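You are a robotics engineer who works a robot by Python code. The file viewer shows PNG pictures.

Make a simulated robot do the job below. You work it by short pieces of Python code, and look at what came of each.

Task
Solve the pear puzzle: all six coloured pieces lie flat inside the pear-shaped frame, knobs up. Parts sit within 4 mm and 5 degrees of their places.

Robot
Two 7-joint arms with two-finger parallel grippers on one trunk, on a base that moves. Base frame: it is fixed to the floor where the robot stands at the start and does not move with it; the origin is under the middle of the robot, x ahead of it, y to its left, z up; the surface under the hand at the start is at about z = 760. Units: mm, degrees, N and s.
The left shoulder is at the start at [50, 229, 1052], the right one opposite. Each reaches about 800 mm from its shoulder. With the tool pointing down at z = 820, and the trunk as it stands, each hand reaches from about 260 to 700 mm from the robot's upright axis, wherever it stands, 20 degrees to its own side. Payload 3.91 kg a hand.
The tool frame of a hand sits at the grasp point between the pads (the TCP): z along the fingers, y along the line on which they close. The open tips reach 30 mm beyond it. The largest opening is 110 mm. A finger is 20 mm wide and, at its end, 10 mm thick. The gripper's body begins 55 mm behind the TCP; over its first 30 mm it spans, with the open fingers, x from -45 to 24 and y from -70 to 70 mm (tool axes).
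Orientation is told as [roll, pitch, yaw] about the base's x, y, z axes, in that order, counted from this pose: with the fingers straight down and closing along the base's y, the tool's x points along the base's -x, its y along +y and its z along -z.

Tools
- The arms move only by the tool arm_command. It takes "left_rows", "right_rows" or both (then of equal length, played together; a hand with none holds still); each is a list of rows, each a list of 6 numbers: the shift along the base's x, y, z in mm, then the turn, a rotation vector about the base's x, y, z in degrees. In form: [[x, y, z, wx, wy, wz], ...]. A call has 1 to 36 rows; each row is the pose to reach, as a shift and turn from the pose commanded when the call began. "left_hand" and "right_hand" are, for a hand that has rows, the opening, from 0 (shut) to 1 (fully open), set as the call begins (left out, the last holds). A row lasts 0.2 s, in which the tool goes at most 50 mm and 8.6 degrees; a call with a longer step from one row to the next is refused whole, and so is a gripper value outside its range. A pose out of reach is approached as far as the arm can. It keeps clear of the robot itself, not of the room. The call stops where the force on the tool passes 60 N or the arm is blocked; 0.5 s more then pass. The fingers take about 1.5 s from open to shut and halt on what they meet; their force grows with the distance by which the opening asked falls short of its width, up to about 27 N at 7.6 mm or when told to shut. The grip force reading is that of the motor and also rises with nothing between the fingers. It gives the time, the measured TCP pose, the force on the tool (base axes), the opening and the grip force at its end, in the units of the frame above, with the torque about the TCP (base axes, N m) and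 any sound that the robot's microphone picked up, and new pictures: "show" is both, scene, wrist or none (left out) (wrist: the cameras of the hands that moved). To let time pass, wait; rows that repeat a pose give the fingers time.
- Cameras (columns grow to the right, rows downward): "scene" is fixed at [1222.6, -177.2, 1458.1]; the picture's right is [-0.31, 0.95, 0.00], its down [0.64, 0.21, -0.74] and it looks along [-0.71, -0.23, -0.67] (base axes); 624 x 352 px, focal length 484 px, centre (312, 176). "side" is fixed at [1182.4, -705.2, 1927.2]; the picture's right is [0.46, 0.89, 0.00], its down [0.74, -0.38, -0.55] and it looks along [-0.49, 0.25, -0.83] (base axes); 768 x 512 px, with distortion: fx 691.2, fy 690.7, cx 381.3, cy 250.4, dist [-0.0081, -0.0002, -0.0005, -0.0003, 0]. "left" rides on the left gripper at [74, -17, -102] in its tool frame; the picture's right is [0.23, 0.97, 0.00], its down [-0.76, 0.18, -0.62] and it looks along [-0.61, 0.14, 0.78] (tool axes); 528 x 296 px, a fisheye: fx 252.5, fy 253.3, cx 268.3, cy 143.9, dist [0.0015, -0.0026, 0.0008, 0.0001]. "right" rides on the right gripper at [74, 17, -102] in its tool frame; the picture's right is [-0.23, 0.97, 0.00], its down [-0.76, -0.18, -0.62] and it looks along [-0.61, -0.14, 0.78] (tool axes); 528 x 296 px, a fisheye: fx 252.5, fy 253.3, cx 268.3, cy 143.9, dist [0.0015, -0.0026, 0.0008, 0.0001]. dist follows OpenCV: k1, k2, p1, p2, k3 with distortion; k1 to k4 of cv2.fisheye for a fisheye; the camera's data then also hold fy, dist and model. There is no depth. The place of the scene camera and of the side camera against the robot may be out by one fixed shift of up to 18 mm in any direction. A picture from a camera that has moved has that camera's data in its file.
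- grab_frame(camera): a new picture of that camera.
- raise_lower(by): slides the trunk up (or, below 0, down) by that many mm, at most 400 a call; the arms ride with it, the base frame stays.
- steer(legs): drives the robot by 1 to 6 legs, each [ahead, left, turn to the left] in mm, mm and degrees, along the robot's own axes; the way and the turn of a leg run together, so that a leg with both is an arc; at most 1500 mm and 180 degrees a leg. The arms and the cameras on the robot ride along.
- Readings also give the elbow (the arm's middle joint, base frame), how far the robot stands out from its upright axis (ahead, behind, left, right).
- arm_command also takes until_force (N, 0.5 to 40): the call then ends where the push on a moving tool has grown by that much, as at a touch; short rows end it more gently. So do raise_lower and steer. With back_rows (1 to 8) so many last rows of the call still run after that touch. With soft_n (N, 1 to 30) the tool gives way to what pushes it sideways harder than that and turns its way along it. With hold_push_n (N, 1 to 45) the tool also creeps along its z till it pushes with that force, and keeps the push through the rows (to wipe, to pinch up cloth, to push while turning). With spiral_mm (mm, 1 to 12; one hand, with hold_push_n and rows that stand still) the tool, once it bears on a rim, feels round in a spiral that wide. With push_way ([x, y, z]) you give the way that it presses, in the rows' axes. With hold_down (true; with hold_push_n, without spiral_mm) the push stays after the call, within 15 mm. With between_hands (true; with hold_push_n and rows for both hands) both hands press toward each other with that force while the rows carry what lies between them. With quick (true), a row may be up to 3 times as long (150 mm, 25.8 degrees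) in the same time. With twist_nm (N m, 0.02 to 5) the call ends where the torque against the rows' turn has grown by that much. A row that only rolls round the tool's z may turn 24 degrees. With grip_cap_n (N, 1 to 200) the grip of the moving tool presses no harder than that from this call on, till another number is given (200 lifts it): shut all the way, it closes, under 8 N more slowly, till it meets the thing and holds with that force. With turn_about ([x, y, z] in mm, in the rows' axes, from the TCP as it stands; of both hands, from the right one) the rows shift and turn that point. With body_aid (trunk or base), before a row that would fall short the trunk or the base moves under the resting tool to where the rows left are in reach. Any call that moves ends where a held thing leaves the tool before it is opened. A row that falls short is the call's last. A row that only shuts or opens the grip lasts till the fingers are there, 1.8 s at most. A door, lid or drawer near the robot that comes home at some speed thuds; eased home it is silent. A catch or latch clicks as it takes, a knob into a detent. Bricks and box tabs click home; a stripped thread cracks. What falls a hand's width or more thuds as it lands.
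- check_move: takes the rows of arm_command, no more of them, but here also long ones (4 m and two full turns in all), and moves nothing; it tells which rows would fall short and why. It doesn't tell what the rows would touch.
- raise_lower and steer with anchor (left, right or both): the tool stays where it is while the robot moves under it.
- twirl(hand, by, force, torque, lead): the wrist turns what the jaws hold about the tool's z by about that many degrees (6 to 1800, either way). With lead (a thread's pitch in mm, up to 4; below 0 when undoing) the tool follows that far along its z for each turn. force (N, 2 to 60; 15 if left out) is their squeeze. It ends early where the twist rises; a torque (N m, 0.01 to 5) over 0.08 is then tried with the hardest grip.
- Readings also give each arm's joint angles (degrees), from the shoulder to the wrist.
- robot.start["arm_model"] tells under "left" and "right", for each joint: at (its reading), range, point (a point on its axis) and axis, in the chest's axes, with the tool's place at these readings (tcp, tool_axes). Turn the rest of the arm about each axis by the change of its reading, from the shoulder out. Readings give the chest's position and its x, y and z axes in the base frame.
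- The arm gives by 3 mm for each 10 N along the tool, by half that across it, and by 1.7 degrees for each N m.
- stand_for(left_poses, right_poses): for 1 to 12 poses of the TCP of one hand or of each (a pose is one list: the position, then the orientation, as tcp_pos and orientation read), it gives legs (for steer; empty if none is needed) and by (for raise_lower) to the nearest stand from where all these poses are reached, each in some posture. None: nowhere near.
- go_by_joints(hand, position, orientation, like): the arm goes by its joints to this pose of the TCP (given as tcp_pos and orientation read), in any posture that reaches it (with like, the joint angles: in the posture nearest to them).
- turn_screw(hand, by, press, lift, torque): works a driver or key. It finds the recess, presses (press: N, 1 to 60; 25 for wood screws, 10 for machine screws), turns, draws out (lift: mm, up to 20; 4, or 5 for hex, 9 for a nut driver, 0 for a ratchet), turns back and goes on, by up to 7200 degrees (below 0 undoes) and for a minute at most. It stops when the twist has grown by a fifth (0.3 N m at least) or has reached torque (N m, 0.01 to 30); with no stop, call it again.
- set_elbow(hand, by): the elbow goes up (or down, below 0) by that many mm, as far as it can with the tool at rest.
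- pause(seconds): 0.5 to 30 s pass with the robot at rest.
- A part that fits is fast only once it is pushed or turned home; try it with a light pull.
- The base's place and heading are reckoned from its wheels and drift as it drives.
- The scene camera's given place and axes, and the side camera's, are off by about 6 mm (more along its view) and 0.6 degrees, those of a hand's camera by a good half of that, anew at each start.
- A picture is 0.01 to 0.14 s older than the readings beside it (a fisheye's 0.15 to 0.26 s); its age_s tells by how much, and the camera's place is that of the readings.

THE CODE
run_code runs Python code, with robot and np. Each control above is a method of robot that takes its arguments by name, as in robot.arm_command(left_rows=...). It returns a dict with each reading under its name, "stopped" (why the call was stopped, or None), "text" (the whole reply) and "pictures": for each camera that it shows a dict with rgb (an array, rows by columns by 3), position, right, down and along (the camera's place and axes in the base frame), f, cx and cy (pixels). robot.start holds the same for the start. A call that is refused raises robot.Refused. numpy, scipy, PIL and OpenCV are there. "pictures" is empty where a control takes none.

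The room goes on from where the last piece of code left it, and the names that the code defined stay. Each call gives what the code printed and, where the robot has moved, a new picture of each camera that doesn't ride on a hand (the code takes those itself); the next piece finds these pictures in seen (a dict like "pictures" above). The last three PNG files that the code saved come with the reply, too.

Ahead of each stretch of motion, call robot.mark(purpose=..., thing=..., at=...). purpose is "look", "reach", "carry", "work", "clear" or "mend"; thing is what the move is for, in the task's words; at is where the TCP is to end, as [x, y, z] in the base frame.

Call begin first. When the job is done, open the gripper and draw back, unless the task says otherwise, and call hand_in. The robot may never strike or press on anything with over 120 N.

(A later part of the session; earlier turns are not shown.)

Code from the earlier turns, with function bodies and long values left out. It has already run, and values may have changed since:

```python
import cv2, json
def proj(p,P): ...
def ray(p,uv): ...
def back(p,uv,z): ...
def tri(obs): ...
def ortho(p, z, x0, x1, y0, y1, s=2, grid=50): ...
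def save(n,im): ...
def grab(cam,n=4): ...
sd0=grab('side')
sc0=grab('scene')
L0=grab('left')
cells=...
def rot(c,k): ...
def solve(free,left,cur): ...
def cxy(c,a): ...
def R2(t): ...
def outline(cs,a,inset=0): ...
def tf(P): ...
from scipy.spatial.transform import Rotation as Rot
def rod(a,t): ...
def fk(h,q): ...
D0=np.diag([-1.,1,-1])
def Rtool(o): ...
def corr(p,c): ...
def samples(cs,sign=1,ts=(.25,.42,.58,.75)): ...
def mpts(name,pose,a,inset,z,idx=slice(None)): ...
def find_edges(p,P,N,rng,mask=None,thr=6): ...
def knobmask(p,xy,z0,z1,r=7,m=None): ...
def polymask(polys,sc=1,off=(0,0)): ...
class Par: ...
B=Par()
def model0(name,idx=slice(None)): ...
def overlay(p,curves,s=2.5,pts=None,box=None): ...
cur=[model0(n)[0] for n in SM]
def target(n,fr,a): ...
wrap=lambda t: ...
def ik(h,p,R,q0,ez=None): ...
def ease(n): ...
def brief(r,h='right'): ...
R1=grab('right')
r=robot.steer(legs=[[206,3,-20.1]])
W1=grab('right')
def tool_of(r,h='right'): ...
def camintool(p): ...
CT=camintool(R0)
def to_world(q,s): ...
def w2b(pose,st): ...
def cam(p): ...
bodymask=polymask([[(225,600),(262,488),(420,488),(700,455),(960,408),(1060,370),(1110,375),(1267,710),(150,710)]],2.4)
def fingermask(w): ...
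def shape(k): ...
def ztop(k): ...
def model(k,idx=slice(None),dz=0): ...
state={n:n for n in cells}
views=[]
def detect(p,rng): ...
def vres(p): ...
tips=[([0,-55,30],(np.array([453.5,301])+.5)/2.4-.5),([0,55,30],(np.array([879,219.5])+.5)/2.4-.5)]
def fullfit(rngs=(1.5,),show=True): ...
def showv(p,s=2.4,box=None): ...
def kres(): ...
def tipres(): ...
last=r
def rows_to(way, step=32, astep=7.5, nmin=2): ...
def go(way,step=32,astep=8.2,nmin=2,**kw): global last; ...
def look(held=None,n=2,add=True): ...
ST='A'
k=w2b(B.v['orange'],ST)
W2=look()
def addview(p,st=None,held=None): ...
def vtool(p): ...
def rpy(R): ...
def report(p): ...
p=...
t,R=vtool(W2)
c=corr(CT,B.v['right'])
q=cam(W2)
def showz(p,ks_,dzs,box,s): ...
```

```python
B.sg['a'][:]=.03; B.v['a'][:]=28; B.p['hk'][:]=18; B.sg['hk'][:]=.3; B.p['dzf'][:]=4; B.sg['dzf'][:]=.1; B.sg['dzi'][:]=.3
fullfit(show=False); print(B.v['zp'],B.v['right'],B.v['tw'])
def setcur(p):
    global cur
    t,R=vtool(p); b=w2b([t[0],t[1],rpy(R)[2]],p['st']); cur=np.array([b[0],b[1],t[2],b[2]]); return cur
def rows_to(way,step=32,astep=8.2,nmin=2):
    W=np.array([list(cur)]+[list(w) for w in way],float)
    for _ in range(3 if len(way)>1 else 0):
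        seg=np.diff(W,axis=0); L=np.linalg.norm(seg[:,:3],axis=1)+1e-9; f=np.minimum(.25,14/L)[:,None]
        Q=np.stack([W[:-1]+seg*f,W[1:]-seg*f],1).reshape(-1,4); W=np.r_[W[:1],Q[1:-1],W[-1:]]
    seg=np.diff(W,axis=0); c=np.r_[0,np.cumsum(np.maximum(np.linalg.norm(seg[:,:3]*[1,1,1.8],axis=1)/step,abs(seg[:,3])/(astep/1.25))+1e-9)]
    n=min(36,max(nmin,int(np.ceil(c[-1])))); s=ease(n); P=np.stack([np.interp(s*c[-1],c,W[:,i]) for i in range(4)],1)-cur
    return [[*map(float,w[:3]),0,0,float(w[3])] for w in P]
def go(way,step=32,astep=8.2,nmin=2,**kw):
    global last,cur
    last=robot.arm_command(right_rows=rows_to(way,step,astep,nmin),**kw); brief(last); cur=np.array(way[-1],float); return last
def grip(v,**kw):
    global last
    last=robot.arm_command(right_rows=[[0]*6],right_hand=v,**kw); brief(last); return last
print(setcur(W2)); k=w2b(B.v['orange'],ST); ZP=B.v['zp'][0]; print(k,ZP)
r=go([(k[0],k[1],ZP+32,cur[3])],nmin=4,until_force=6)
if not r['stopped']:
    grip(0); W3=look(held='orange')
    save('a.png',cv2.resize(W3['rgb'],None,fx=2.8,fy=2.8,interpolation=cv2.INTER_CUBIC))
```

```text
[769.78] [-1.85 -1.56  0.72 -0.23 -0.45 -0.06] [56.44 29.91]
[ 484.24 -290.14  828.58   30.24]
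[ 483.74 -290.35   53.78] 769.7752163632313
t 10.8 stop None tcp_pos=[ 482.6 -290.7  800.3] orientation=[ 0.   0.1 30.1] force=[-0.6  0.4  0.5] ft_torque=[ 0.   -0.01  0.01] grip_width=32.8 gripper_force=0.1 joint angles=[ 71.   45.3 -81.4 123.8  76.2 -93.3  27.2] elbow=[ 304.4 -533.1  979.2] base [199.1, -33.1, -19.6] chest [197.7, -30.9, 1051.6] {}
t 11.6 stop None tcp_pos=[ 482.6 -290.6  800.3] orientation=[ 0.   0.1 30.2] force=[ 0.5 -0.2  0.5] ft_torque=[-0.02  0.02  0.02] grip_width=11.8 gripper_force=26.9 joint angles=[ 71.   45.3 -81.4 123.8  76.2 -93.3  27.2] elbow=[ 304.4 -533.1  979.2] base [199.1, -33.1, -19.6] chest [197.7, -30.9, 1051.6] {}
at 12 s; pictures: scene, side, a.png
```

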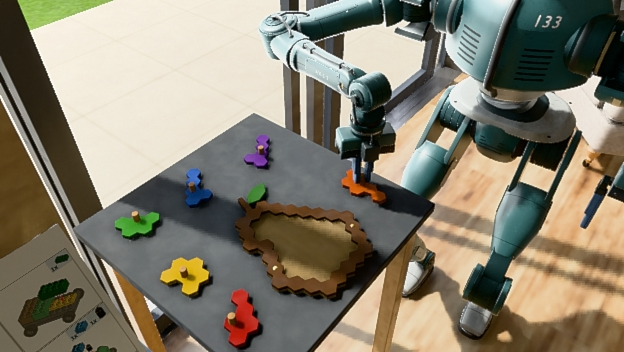

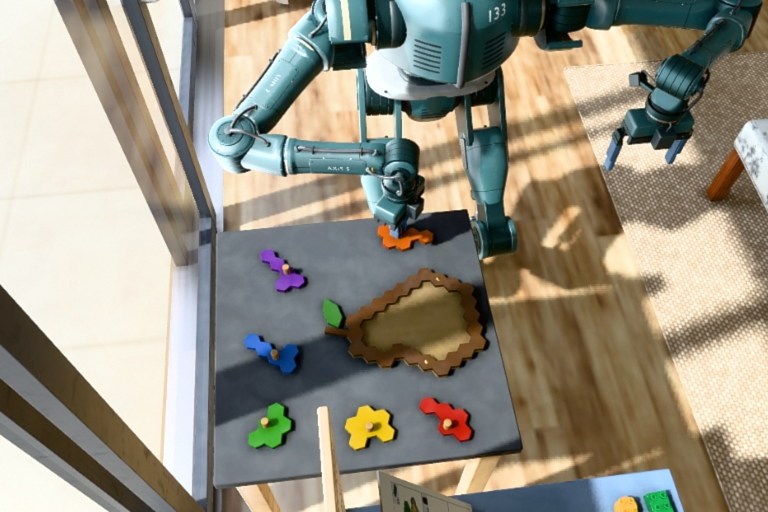

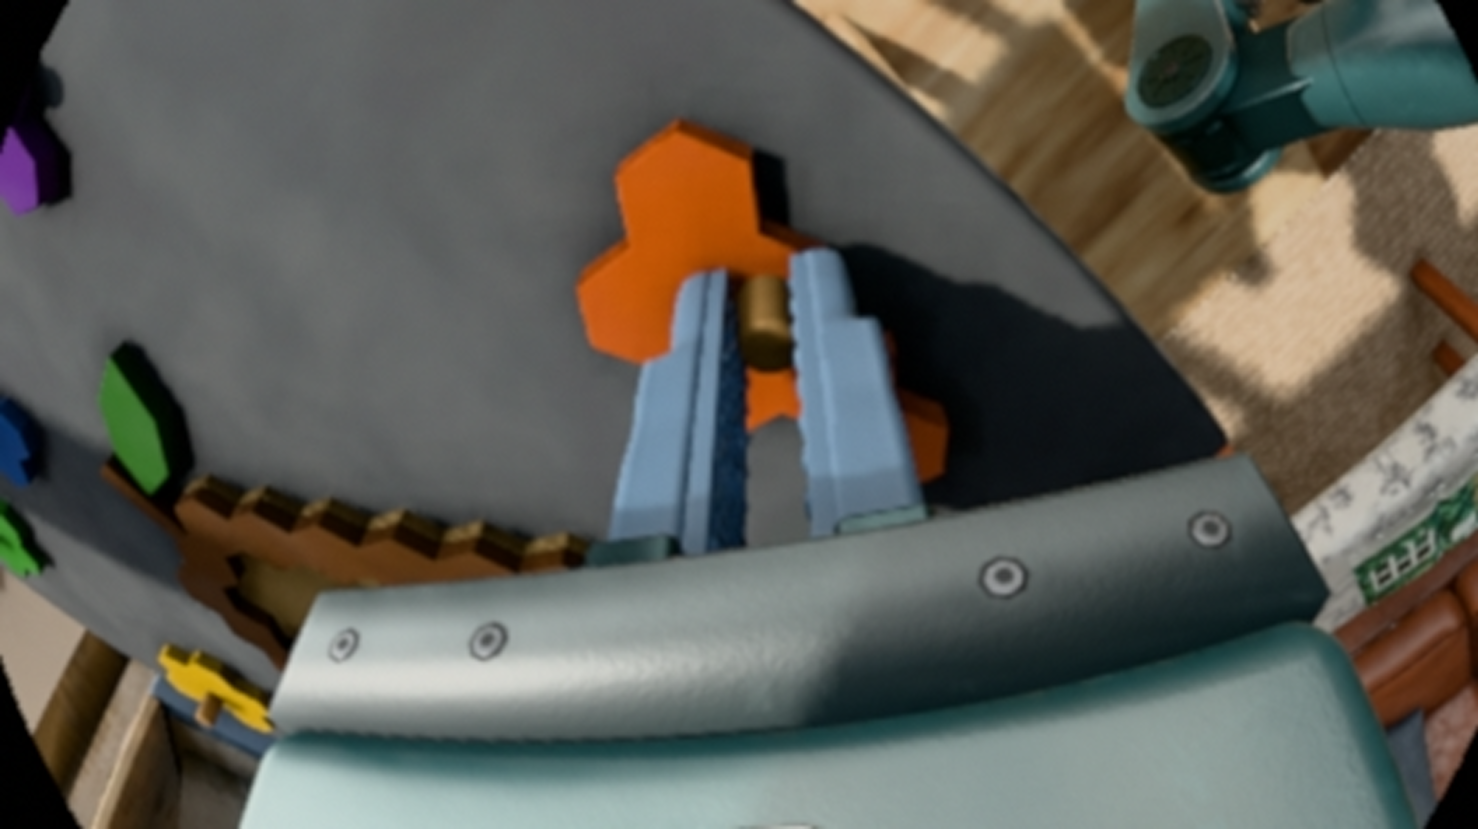

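```python
heldmask=bodymask.copy(); m=np.zeros_like(bodymask)
for q in ([(585,560),(590,540),(610,535),(622,470),(642,365),(668,357),(680,285),(700,270),(727,268),(747,345),(748,550)],[(790,255),(835,248),(858,317),(880,320),(922,505),(930,520),(808,540)],[(727,275),(792,272),(795,372),(745,372)]):
    cv2.fillPoly(m,[np.int32(np.round(np.array(q)/2.8))],1)
heldmask|=cv2.dilate(m,np.ones((5,5),np.uint8))
W3['mask']=heldmask.copy()
for gam in(1,2.2):
  for p in (sd0,sc0,L0,R1,W1,W2):
    pp=dict(p); pp['_f']=((p['rgb']/255.)**gam*255).astype(np.float32); q=cam(pp); m=p.get('mask',np.zeros(p['rgb'].shape[:2],np.uint8)).copy(); knobmask(q,B.v['orange'],ZP,ZP+19,7,m)
    P,N=model('orange'); e,nn,ok=find_edges(q,P,N,1.5,m,3); d=q['position']-P; ok&=((d*N).sum(1)/d[:,2]<0.02)
    off=((back(q,e[ok],ZP)-P[ok])*N[ok]).sum(1); rr=P[ok,:2]-B.v['orange'][:2]
    A=np.c_[N[ok,:2],rr[:,0]*N[ok,1]-rr[:,1]*N[ok,0],np.ones(ok.sum())]; x=np.linalg.lstsq(A,off,rcond=None)[0]
    print(gam,p.get('id',p['cam']),ok.sum(),x[:2],'inset',round(B.v['ins'][0]-x[3],2),'rms',round(np.std(off-A@x),2))
def hmodel(n,h,idx=slice(None),dz=0):
    # h: x,y,z,roll,pitch,yaw of the piece top in the upright hand frame (x fwd, z up)
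    P,N=mpts(n,[0,0,0],B.v['a'][0],B.v['ins'][0],dz,idx); R=Rot.from_euler('zyx',[h[5],h[4],h[3]],degrees=True).as_matrix()
    return P@R.T+h[:3],N@R.T
def handcam(p):
    c=corr(CT,B.v['right']); c['rgb']=p['rgb']; c.pop('_f',None)
    for k in('position','right','down','along'): c[k]=D0@c[k]
    return c
def inhand(p,n,h0,sg=(2,1,.5,.3,.5,3),rngs=(3,2,1.2)):
    c=handcam(p); H=Par(); H.add('h',h0,sg)
    for rng in rngs:
        P,N=hmodel(n,H.v['h']); e,nn,ok=find_edges(c,P,N,rng,heldmask,4); d=c['position']-P
        wall=((proj(c,P-[0,0,8])-proj(c,P))*nn).sum(1); ok&=(wall<.3)|((wall>3.5)&(rng<2)); i=np.where(ok)[0]
        r=H.solve(['h'],lambda:((proj(c,hmodel(n,H.v['h'],i)[0])-e[i])*nn[i]).sum(1))
    print('inhand',n,H.v['h'],H.sd['h'],len(i),np.median(abs(r)).round(2)); p['hobs']=e[i]; p['h']=H.v['h']
    m=heldmask.copy(); V=outline(cells[n],28,-1.2); h=H.v['h']; R=Rot.from_euler('zyx',[h[5],h[4],h[3]],degrees=True).as_matrix()
    for dz in(0,-2,-4,-6,-8): cv2.fillPoly(m,[np.int32(np.round(proj(c,np.c_[V,np.full(len(V),dz)]@R.T+h[:3])))],1)
    p['mask']=m
    return H.v['h']
h=inhand(W3,'orange',[0,0,-32,0,0,k[2]-cur[3]],sg=(2,1,2,.3,.3,3))
def fitview(p,extra=(),rngs=(3,2,1.2)):
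    for rng in rngs:
        detect(p,rng); r=B.solve([p['id'],*extra],lambda:vres(p))
    print('view',len(r),np.median(abs(r)).round(2),B.sd[p['id']]); report(p)
fitview(W3)
save('a.png',overlay(handcam(W3),[hmodel('orange',h)[0]],7,W3['hobs'],(190,30,360,190)))
```

```text
1 side 36 [0.21 0.02] inset 0.2 rms 0.17
1 scene 30 [-0.31 -0.22] inset 0.38 rms 0.22
1 left 40 [ 0.48 -0.61] inset 0.98 rms 0.16
1 v4 44 [ 0.08 -0.09] inset 0.48 rms 0.12
1 v5 52 [-0.08  0.01] inset 0.29 rms 0.18
1 v6 23 [-0.1  -0.02] inset 0.32 rms 0.1
2.2 side 35 [ 0.06 -0.06] inset 0.77 rms 0.28
2.2 scene 30 [-0.13 -0.11] inset 0.6 rms 0.24
2.2 left 40 [ 0.39 -0.56] inset 1.26 rms 0.17
2.2 v4 44 [-0.01 -0.12] inset 0.87 rms 0.12
2.2 v5 52 [ 0.04 -0.06] inset 0.65 rms 0.2
2.2 v6 23 [-0.04 -0.08] inset 0.68 rms 0.1
inhand orange [  0.88  -0.16 -31.74   0.24  -0.04  22.7 ] [0.23 0.15 0.42 0.25 0.29 0.19] 26 0.12
view 72 0.2 [0.56 0.43 0.55 0.09 0.09 0.07]
v7 vis [ 483.6  -290.2   800.89] [-0.03  0.16 30.29] read [ 482.6 -290.6  800.3] [0.0, 0.1, 30.2] camder [ 482.45 -289.56  801.37] fk [ 482.8  -290.53  800.47] [-1.    0.54  0.95  0.03  0.03 -0.1 ]
at 12 s; pictures: a.png
```

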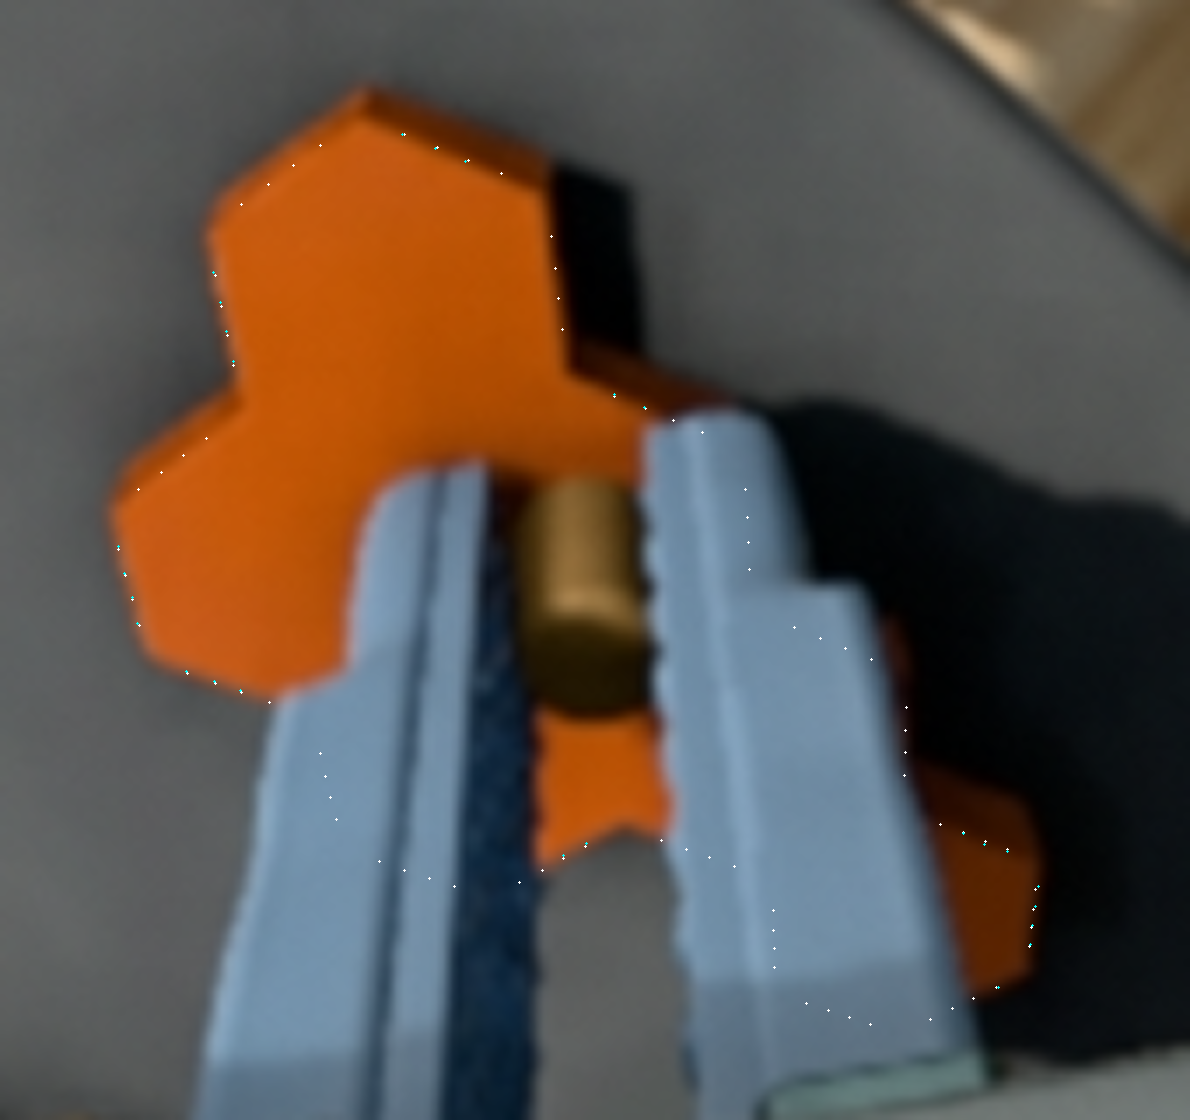

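```python
def tcp_for(n,h,off=(0,0,0)):
    T=w2b(target(n,B.v['frame'],B.v['a'][0])+np.array(off),ST); yaw=cur[3]+wrap(T[2]-h[5]-cur[3])
    return T[:2]-R2(yaw)@h[:2],yaw
xy,yaw=tcp_for('orange',h); print(xy,yaw)
robot.mark(purpose='carry',thing='orange piece',at=[float(xy[0]),float(xy[1]),806])
go([(cur[0],cur[1],ZP+68,cur[3]),(*xy,ZP+68,yaw),(*xy,ZP+49,yaw)])
W4=look(held='orange'); h=inhand(W4,'orange',h); fitview(W4)
save('a.png',showv(W4,2.8)); save('b.png',overlay(handcam(W4),[hmodel('orange',h)[0]],6,W4['hobs'],(170,10,400,200)))
```

```text
[ 691.11 -275.77] -43.374689988800945
t 15.0 stop None tcp_pos=[ 691.1 -274.7  819.4] orientation=[ -0.2   0.2 -43.6] force=[ 0.4 -0.7 -0.4] ft_torque=[ 0.02  0.01 -0.02] grip_width=11.8 gripper_force=26.9 joint angles=[ 77.2  14.4 -76.4  68.5  74.8 -95.   75.9] elbow=[ 429.8 -417.3  991.9] base [199.1, -33.1, -19.6] chest [197.7, -30.9, 1051.7] {}
inhand orange [  1.09  -0.33 -31.88   0.28   0.19  22.67] [0.22 0.15 0.36 0.25 0.39 0.18] 24 0.16
view 140 0.13 [0.18 0.24 0.12 0.07 0.05 0.04]
v8 vis [ 691.8  -274.79  819.74] [ -0.07   0.19 -43.59] read [ 691.1 -274.7  819.4] [-0.2, 0.2, -43.6] camder [ 690.76 -274.45  820.4 ] fk [ 691.64 -275.52  818.84] [ 0.44  0.3   1.04  0.09 -0.01  0.04]
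at 15 s; pictures: scene, side, a.png, b.png
```

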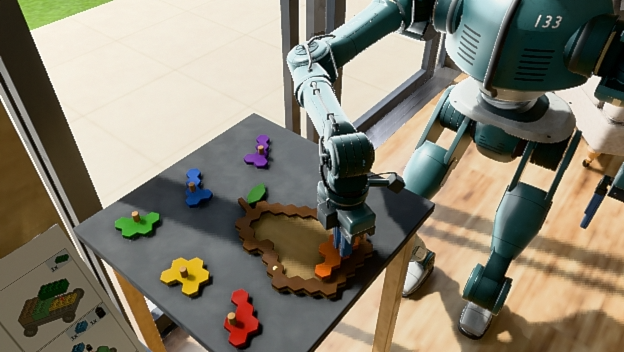

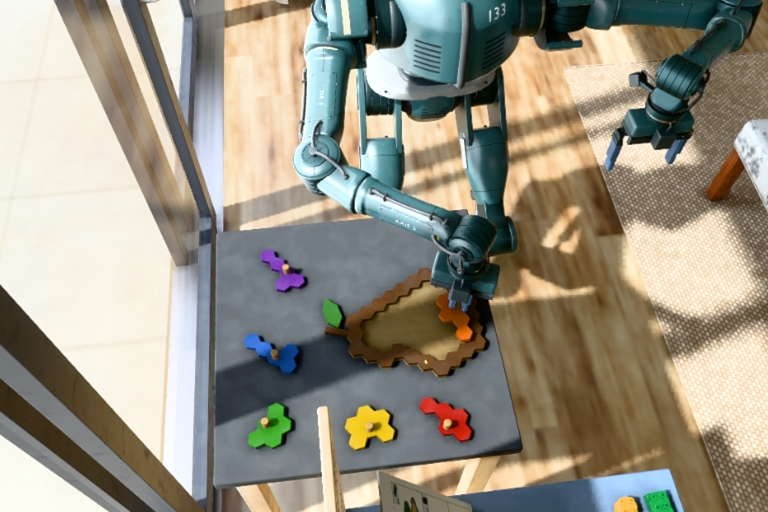

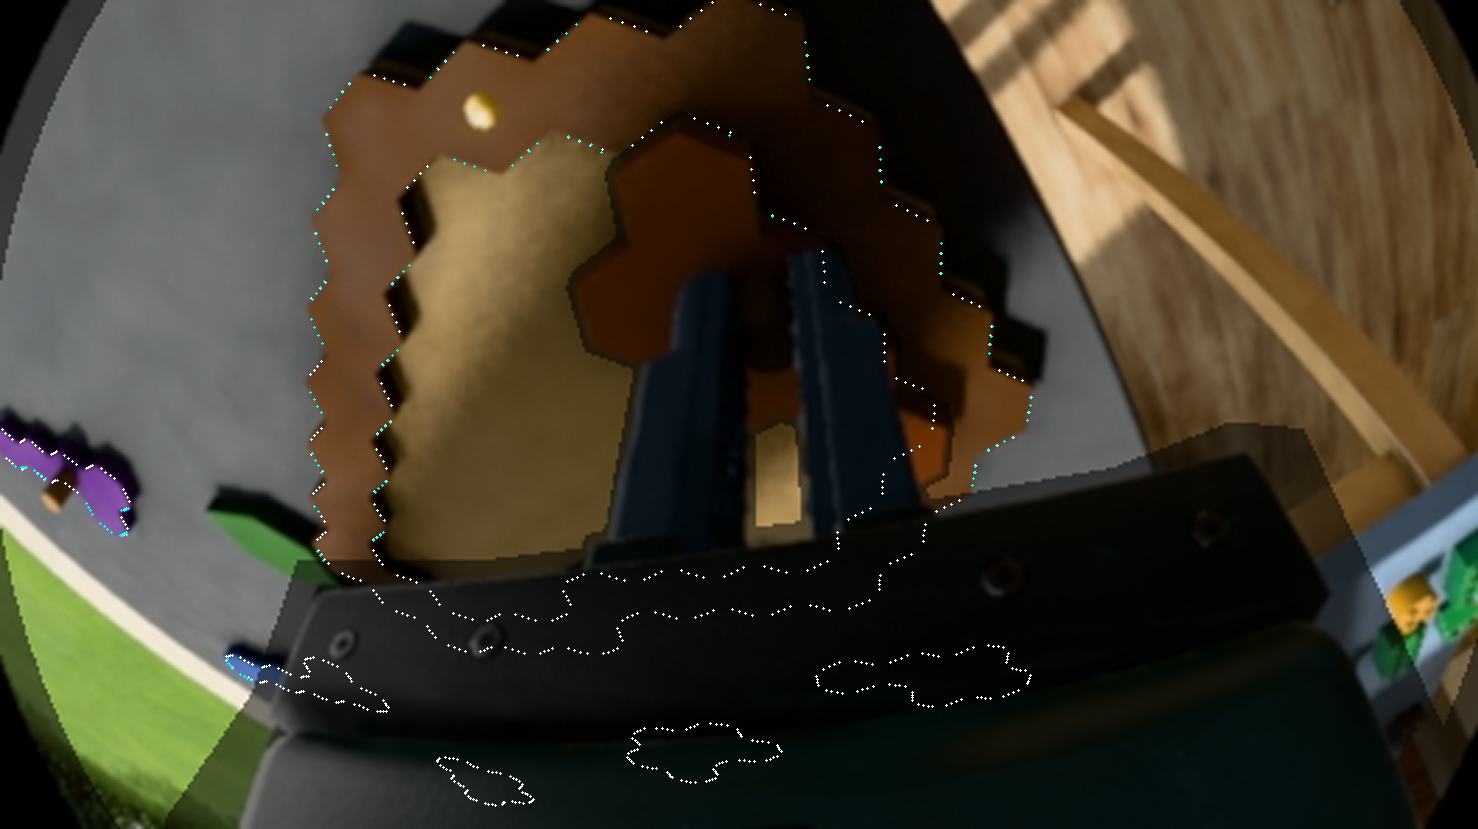

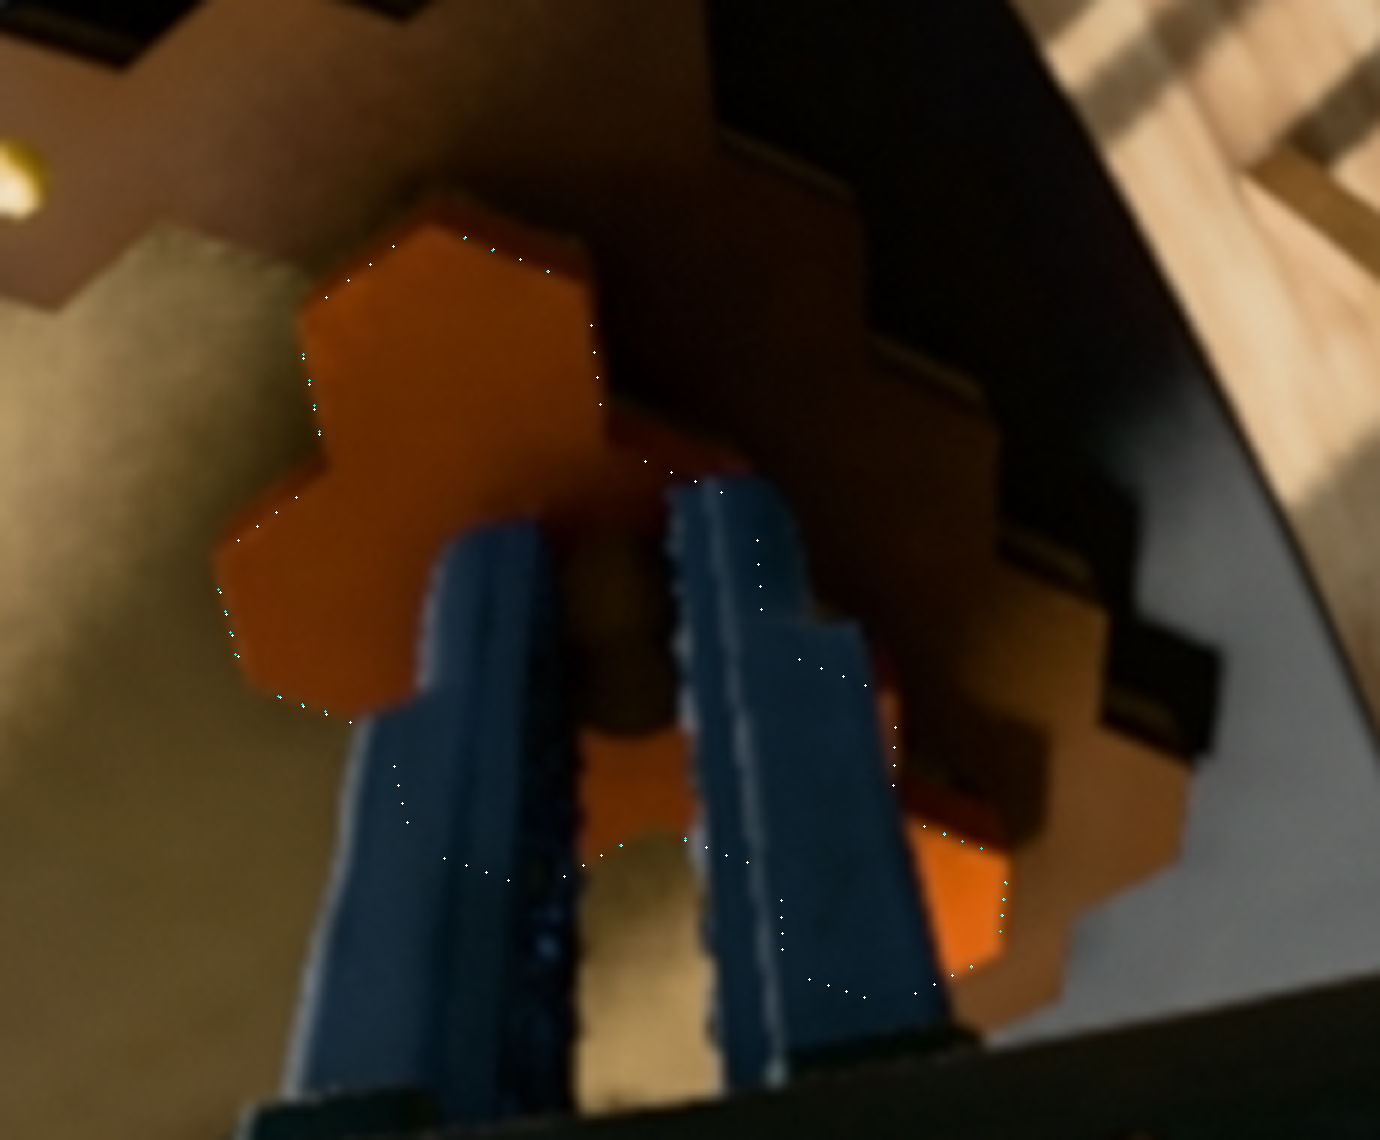

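```python
fullfit(); h=inhand(W4,'orange',h); print(setcur(W4)); print(tcp_for('orange',h)); ZP=B.v['zp'][0]
for p in views[3:]: report(p)
```

```text
[('side', 417, 0.1), ('scene', 402, 0.11), ('left', 228, 0.08), ('v3', 129, 0.16), ('v4', 236, 0.1), ('v5', 218, 0.15), ('v6', 135, 0.18), ('v7', 73, 0.19), ('v8', 140, 0.1)] tips [ 0.12  0.52 -0.34 -0.6 ]
orange [ 486.17 -293.17   53.7 ] [0.96 0.92 0.19]
purple [ 468.32 -529.11   19.19] [1.1  0.96 0.23]
blue [ 624.59 -618.3    27.61] [1.29 1.17 0.25]
green [ 733.07 -681.45    2.31] [1.46 1.36 0.4 ]
yellow [ 820.58 -528.94   48.41] [1.29 1.45 0.33]
red [ 877.75 -410.02   41.  ] [1.24 1.54 0.33]
frame [ 598.16 -295.19   39.28] [1.03 1.04 0.15]
a [27.99] [0.03]
ins [0.41] [0.06]
fins [0.06] [0.09]
zp [769.95] [1.35]
dzf [3.95] [0.08]
right [-1.81 -1.44  0.86 -0.19 -0.45 -0.08] [0.5  0.67 1.29 0.07 0.11 0.12]
hk [17.99] [0.27]
dzi [4.] [0.3]
fouts [-0.12] [0.11]
A [ 2.73 -3.43 -0.09] [0.97 1.09 0.11]
tw [56.39 29.91] [0.66 0.67]
inhand orange [  1.21  -0.29 -31.95   0.34   0.34  22.7 ] [0.2  0.15 0.36 0.25 0.38 0.18] 25 0.15
[ 691.06 -274.42  819.96  -43.57]
(array([ 690.24, -275.02]), np.float64(-43.32435433822102))
v3 vis [ 355.34 -444.71 1018.24] [ 0.03 -0.09  0.07] read [ 355.8 -445.  1018.2] [0.0, 0.0, 0.0] camder [ 355.  -444.6 1017.5] fk [ 355.44 -445.63 1016.01] [-0.22  0.56 -0.36 -0.08  0.09 -0.02]
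v4 vis [ 351.17 -149.89  890.92] [-0.16  0.   49.9 ] read [ 351.6 -150.2  890.3] [-0.2, 0.0, 49.9] camder [ 351.64 -149.78  890.66] fk [ 351.9  -150.93  888.93] [ 0.13 -0.16 -0.48 -0.03 -0.08  0.1 ]
v5 vis [ 476.9  -289.28  891.31] [-0.1  -0.02 30.22] read [ 477.9 -292.   890. ] [-0.1, 0.0, 30.2] camder [ 477.7  -290.02  890.53] fk [ 477.72 -291.31  889.94] [ 0.92  0.01 -0.95 -0.09 -0.1  -0.04]
v6 vis [ 483.75 -289.85  828.82] [ 0.    0.18 30.22] read [ 486.2 -291.7  827.8] [0.0, 0.1, 30.1] camder [ 484.09 -289.79  829.97] fk [ 484.39 -291.02  828.26] [-0.1  -0.82  0.7   0.08  0.02  0.02]
v7 vis [ 483.3  -290.    801.07] [-0.02  0.14 30.27] read [ 482.6 -290.6  800.3] [0.0, 0.1, 30.2] camder [ 482.45 -289.56  801.37] fk [ 482.8  -290.53  800.47] [-0.7   0.42  0.66  0.01  0.02 -0.07]
v8 vis [ 691.06 -274.42  819.96] [ -0.07   0.19 -43.57] read [ 691.1 -274.7  819.4] [-0.2, 0.2, -43.6] camder [ 690.76 -274.45  820.4 ] fk [ 691.64 -275.52  818.84] [ 0.02 -0.13  0.43  0.09 -0.01  0.02]
at 15 s; pictures: none, as the robot has not moved
```

```python
xy,yaw=tcp_for('orange',h); off=R2(-115)[:,0]*.6; zf=ZP+4-h[2]
r=go([(*(xy+off),zf+10,yaw),(*(xy+off),zf+6,yaw),(*xy,zf-.6,yaw)],nmin=6,until_force=4)
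W5=look(held='orange'); h=inhand(W5,'orange',h); fitview(W5); print(setcur(W5),tcp_for('orange',h),'top over rim',cur[2]+h[2]-ZP-4)
save('a.png',cv2.resize(W5['rgb'],None,fx=2.8,fy=2.8,interpolation=cv2.INTER_CUBIC))
```

```text
t 16.3 stop stopped in row 4 (right hand): the force on the tool changed by as much as was asked; the commanded pose now lies on the row's line, as far along as the tool got tcp_pos=[ 688.8 -276.5  814. ] orientation=[ -0.2   0.1 -43.6] force=[-1.2 -0.9  0.1] ft_torque=[ 0.01 -0.04 -0.02] grip_width=11.8 gripper_force=27.6 joint angles=[ 76.6  14.9 -76.4  69.3  74.4 -94.7  76.1] elbow=[ 428.1 -420.9  985.8] base [199.1, -33.1, -19.7] chest [197.7, -30.9, 1051.8] {}
inhand orange [  1.25  -0.35 -32.3    0.28   0.66  22.89] [0.19 0.15 0.36 0.24 0.38 0.18] 26 0.11
view 135 0.09 [0.17 0.22 0.12 0.07 0.05 0.04]
v9 vis [ 688.73 -275.69  815.34] [ -0.05   0.07 -43.43] read [ 688.8 -276.5  814. ] [-0.2, 0.1, -43.6] camder [ 688.49 -276.18  815.33] fk [ 689.31 -276.45  814.55] [-0.04 -0.2  -0.17  0.04  0.13 -0.13]
[ 688.73 -275.69  815.34  -43.43] (array([ 690.26, -274.94]), np.float64(-43.517159588562635)) top over rim 9.089521107209976
at 16 s; pictures: scene, side, a.png
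```

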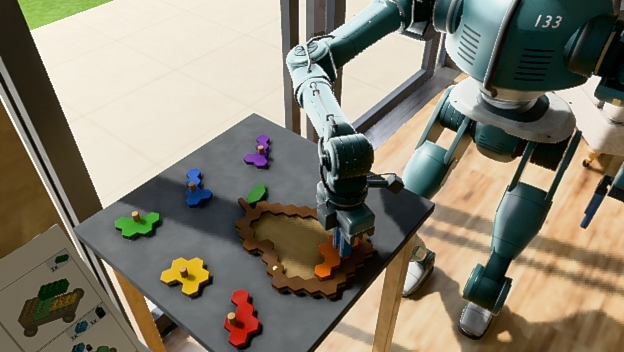

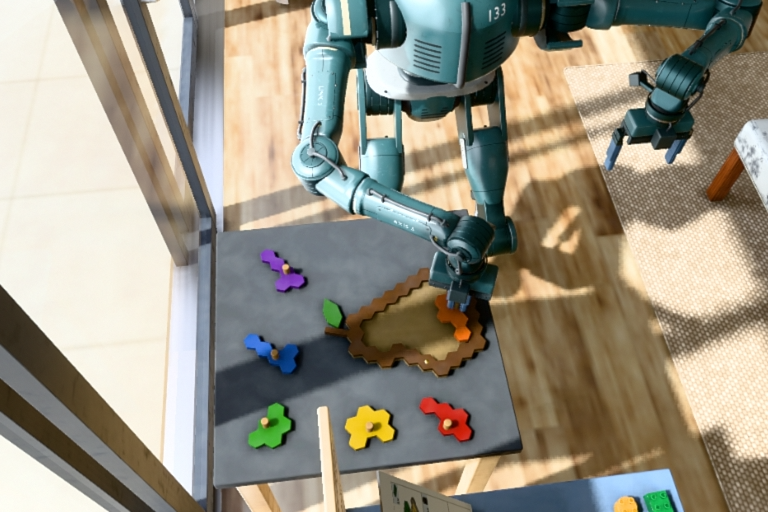

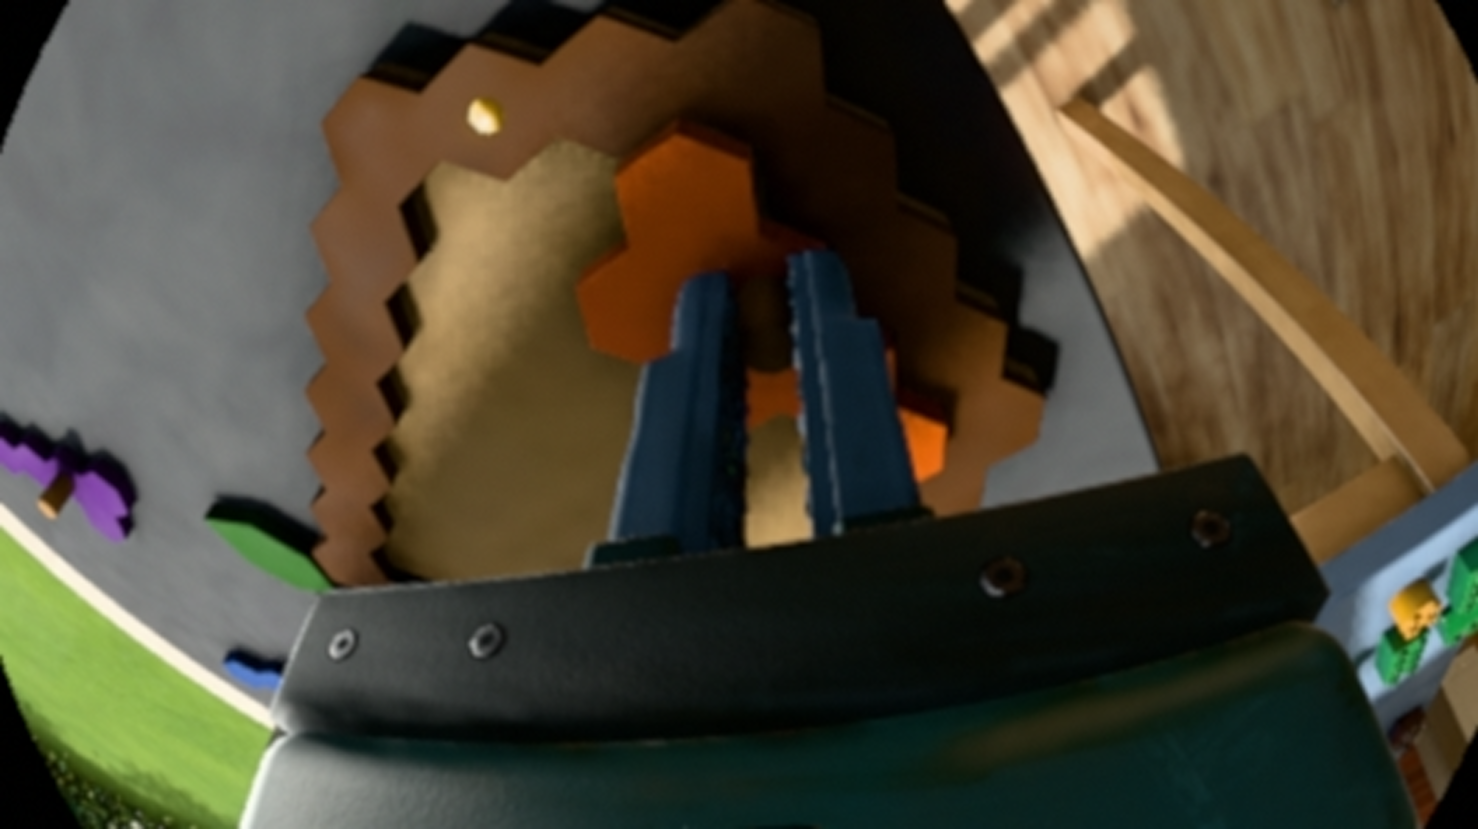

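```python
xy,yaw=tcp_for('orange',h)
r=go([(*xy,cur[2]-.2,yaw)],nmin=3)
def check(n,**kw):
    global h,Wl
    Wl=look(held=n); h=inhand(Wl,n,h,**kw); fitview(Wl); setcur(Wl); xy,yaw=tcp_for(n,h)
    print('cur',cur,'ERR to go',xy-cur[:2],round(yaw-cur[3],2),'top over rim',round(cur[2]+h[2]-ZP-4,2))
    save('a.png',cv2.resize(Wl['rgb'],None,fx=2.6,fy=2.6,interpolation=cv2.INTER_CUBIC))
check('orange')
```

```text
t 17.1 stop None tcp_pos=[ 690.5 -276.2  812.8] orientation=[ -0.3   0.2 -43.6] force=[-0.9  0.5 -0.1] ft_torque=[-0.01  0.02 -0.02] grip_width=11.8 gripper_force=26.8 joint angles=[ 76.6  14.7 -76.4  68.8  74.4 -94.7  75.9] elbow=[ 428.  -419.7  984.6] base [199.1, -33.1, -19.6] chest [197.7, -30.9, 1051.8] {}
inhand orange [  1.32  -0.35 -32.38   0.31   0.72  22.88] [0.2  0.15 0.36 0.24 0.38 0.18] 25 0.08
view 134 0.09 [0.17 0.22 0.12 0.07 0.05 0.04]
v10 vis [ 688.82 -275.63  815.04] [ -0.12   0.27 -43.5 ] read [ 690.5 -276.2  812.8] [-0.3, 0.2, -43.6] camder [ 689.34 -276.28  814.23] fk [ 690.23 -276.82  813.96] [-0.49  0.08 -1.14 -0.02  0.06 -0.09]
cur [ 688.82 -275.63  815.04  -43.5 ] ERR to go [1.39 0.73] -0.01 top over rim 8.72
at 17 s; pictures: scene, side, a.png
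```

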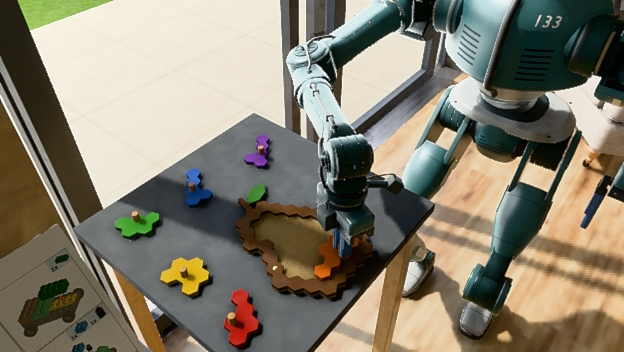

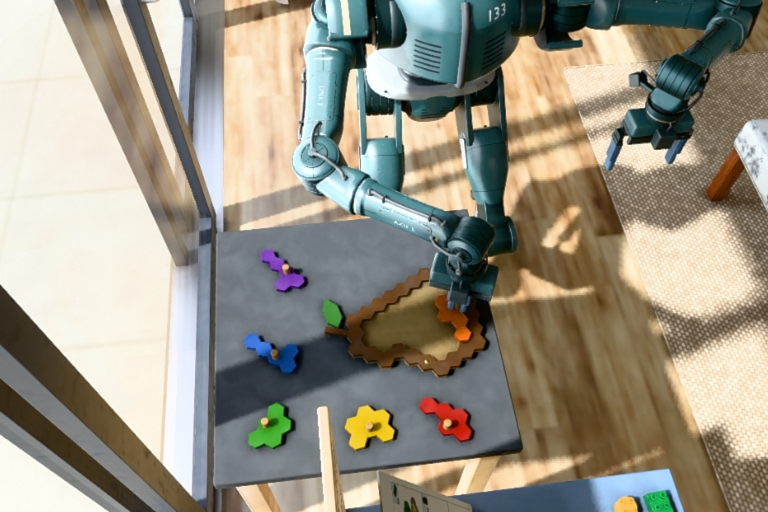

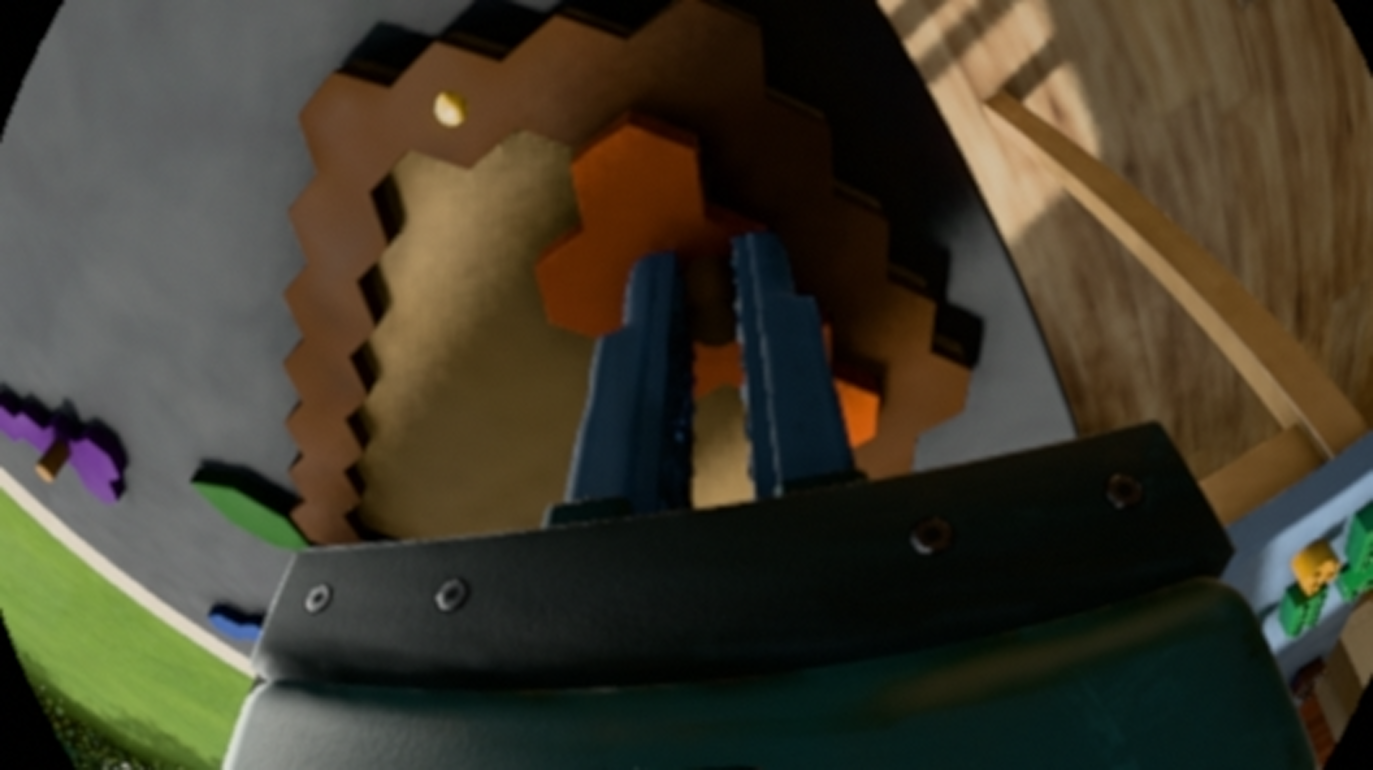

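```python
print(Wl['age_s']); check('orange'); print(Wl['age_s'],Wl['position'],views[-2]['position'])
im=(255*(Wl['rgb'][20:190,190:370]/255.)**.55).astype(np.uint8)
q=cam(Wl); q['rgb']=(255*(Wl['rgb']/255.)**.55).astype(np.uint8)
save('a.png',overlay(q,[model('fin')[0]],7,None,(190,20,370,190)))
```

```text
0.19
inhand orange [  1.3   -0.36 -32.37   0.3    0.72  22.89] [0.2  0.15 0.36 0.24 0.38 0.18] 25 0.09
view 133 0.1 [0.17 0.22 0.12 0.07 0.05 0.04]
v11 vis [ 688.83 -275.65  815.01] [ -0.13   0.26 -43.51] read [ 690.5 -276.2  812.8] [-0.3, 0.2, -43.6] camder [ 689.34 -276.28  814.23] fk [ 690.23 -276.82  813.96] [-0.48  0.07 -1.11 -0.02  0.05 -0.09]
cur [ 688.83 -275.65  815.01  -43.51] ERR to go [1.4  0.74] -0.01 top over rim 8.7
0.19 [ 648.1 -212.8  916.4] [ 648.1 -212.8  916.4]
at 17 s; pictures: a.png
```

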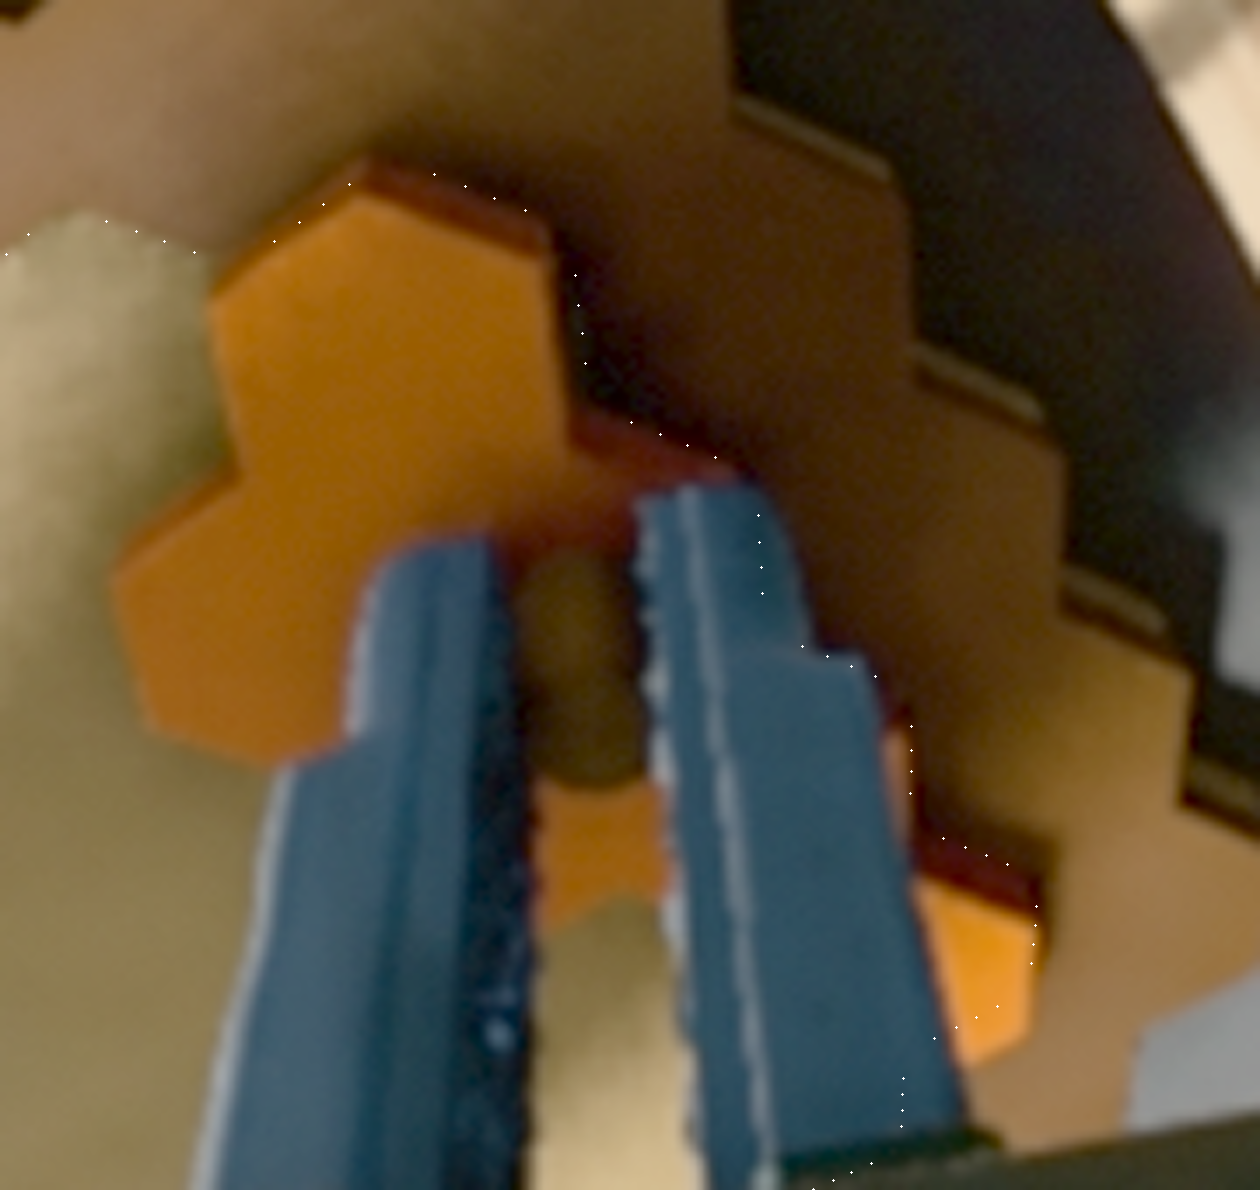

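```python
views.pop(); last=robot.pause(seconds=.5); brief(last); check('orange')
```

```text
t 17.6 stop None tcp_pos=[ 690.8 -276.1  812.7] orientation=[ -0.2   0.2 -43.6] force=[-0.2 -0.8 -0.3] ft_torque=[-0.01  0.   -0.03] grip_width=11.8 gripper_force=26.4 joint angles=[ 76.6  14.7 -76.4  68.8  74.3 -94.7  75.9] elbow=[ 427.1 -419.   985.1] base [199.1, -33.1, -19.6] chest [197.7, -30.9, 1051.8] {}
inhand orange [  1.3   -0.35 -32.34   0.28   0.73  22.88] [0.2  0.15 0.36 0.25 0.38 0.18] 25 0.1
view 133 0.11 [0.17 0.22 0.12 0.07 0.05 0.04]
v11 vis [ 689.63 -275.52  814.89] [ -0.09   0.18 -43.49] read [ 690.8 -276.1  812.7] [-0.2, 0.2, -43.6] camder [ 689.66 -276.05  814.  ] fk [ 690.4  -277.1   813.96] [-0.07  0.2  -0.98 -0.02  0.06 -0.09]
cur [ 689.63 -275.52  814.89  -43.49] ERR to go [0.59 0.6 ] -0.01 top over rim 8.6
at 18 s; pictures: scene, side, a.png
```

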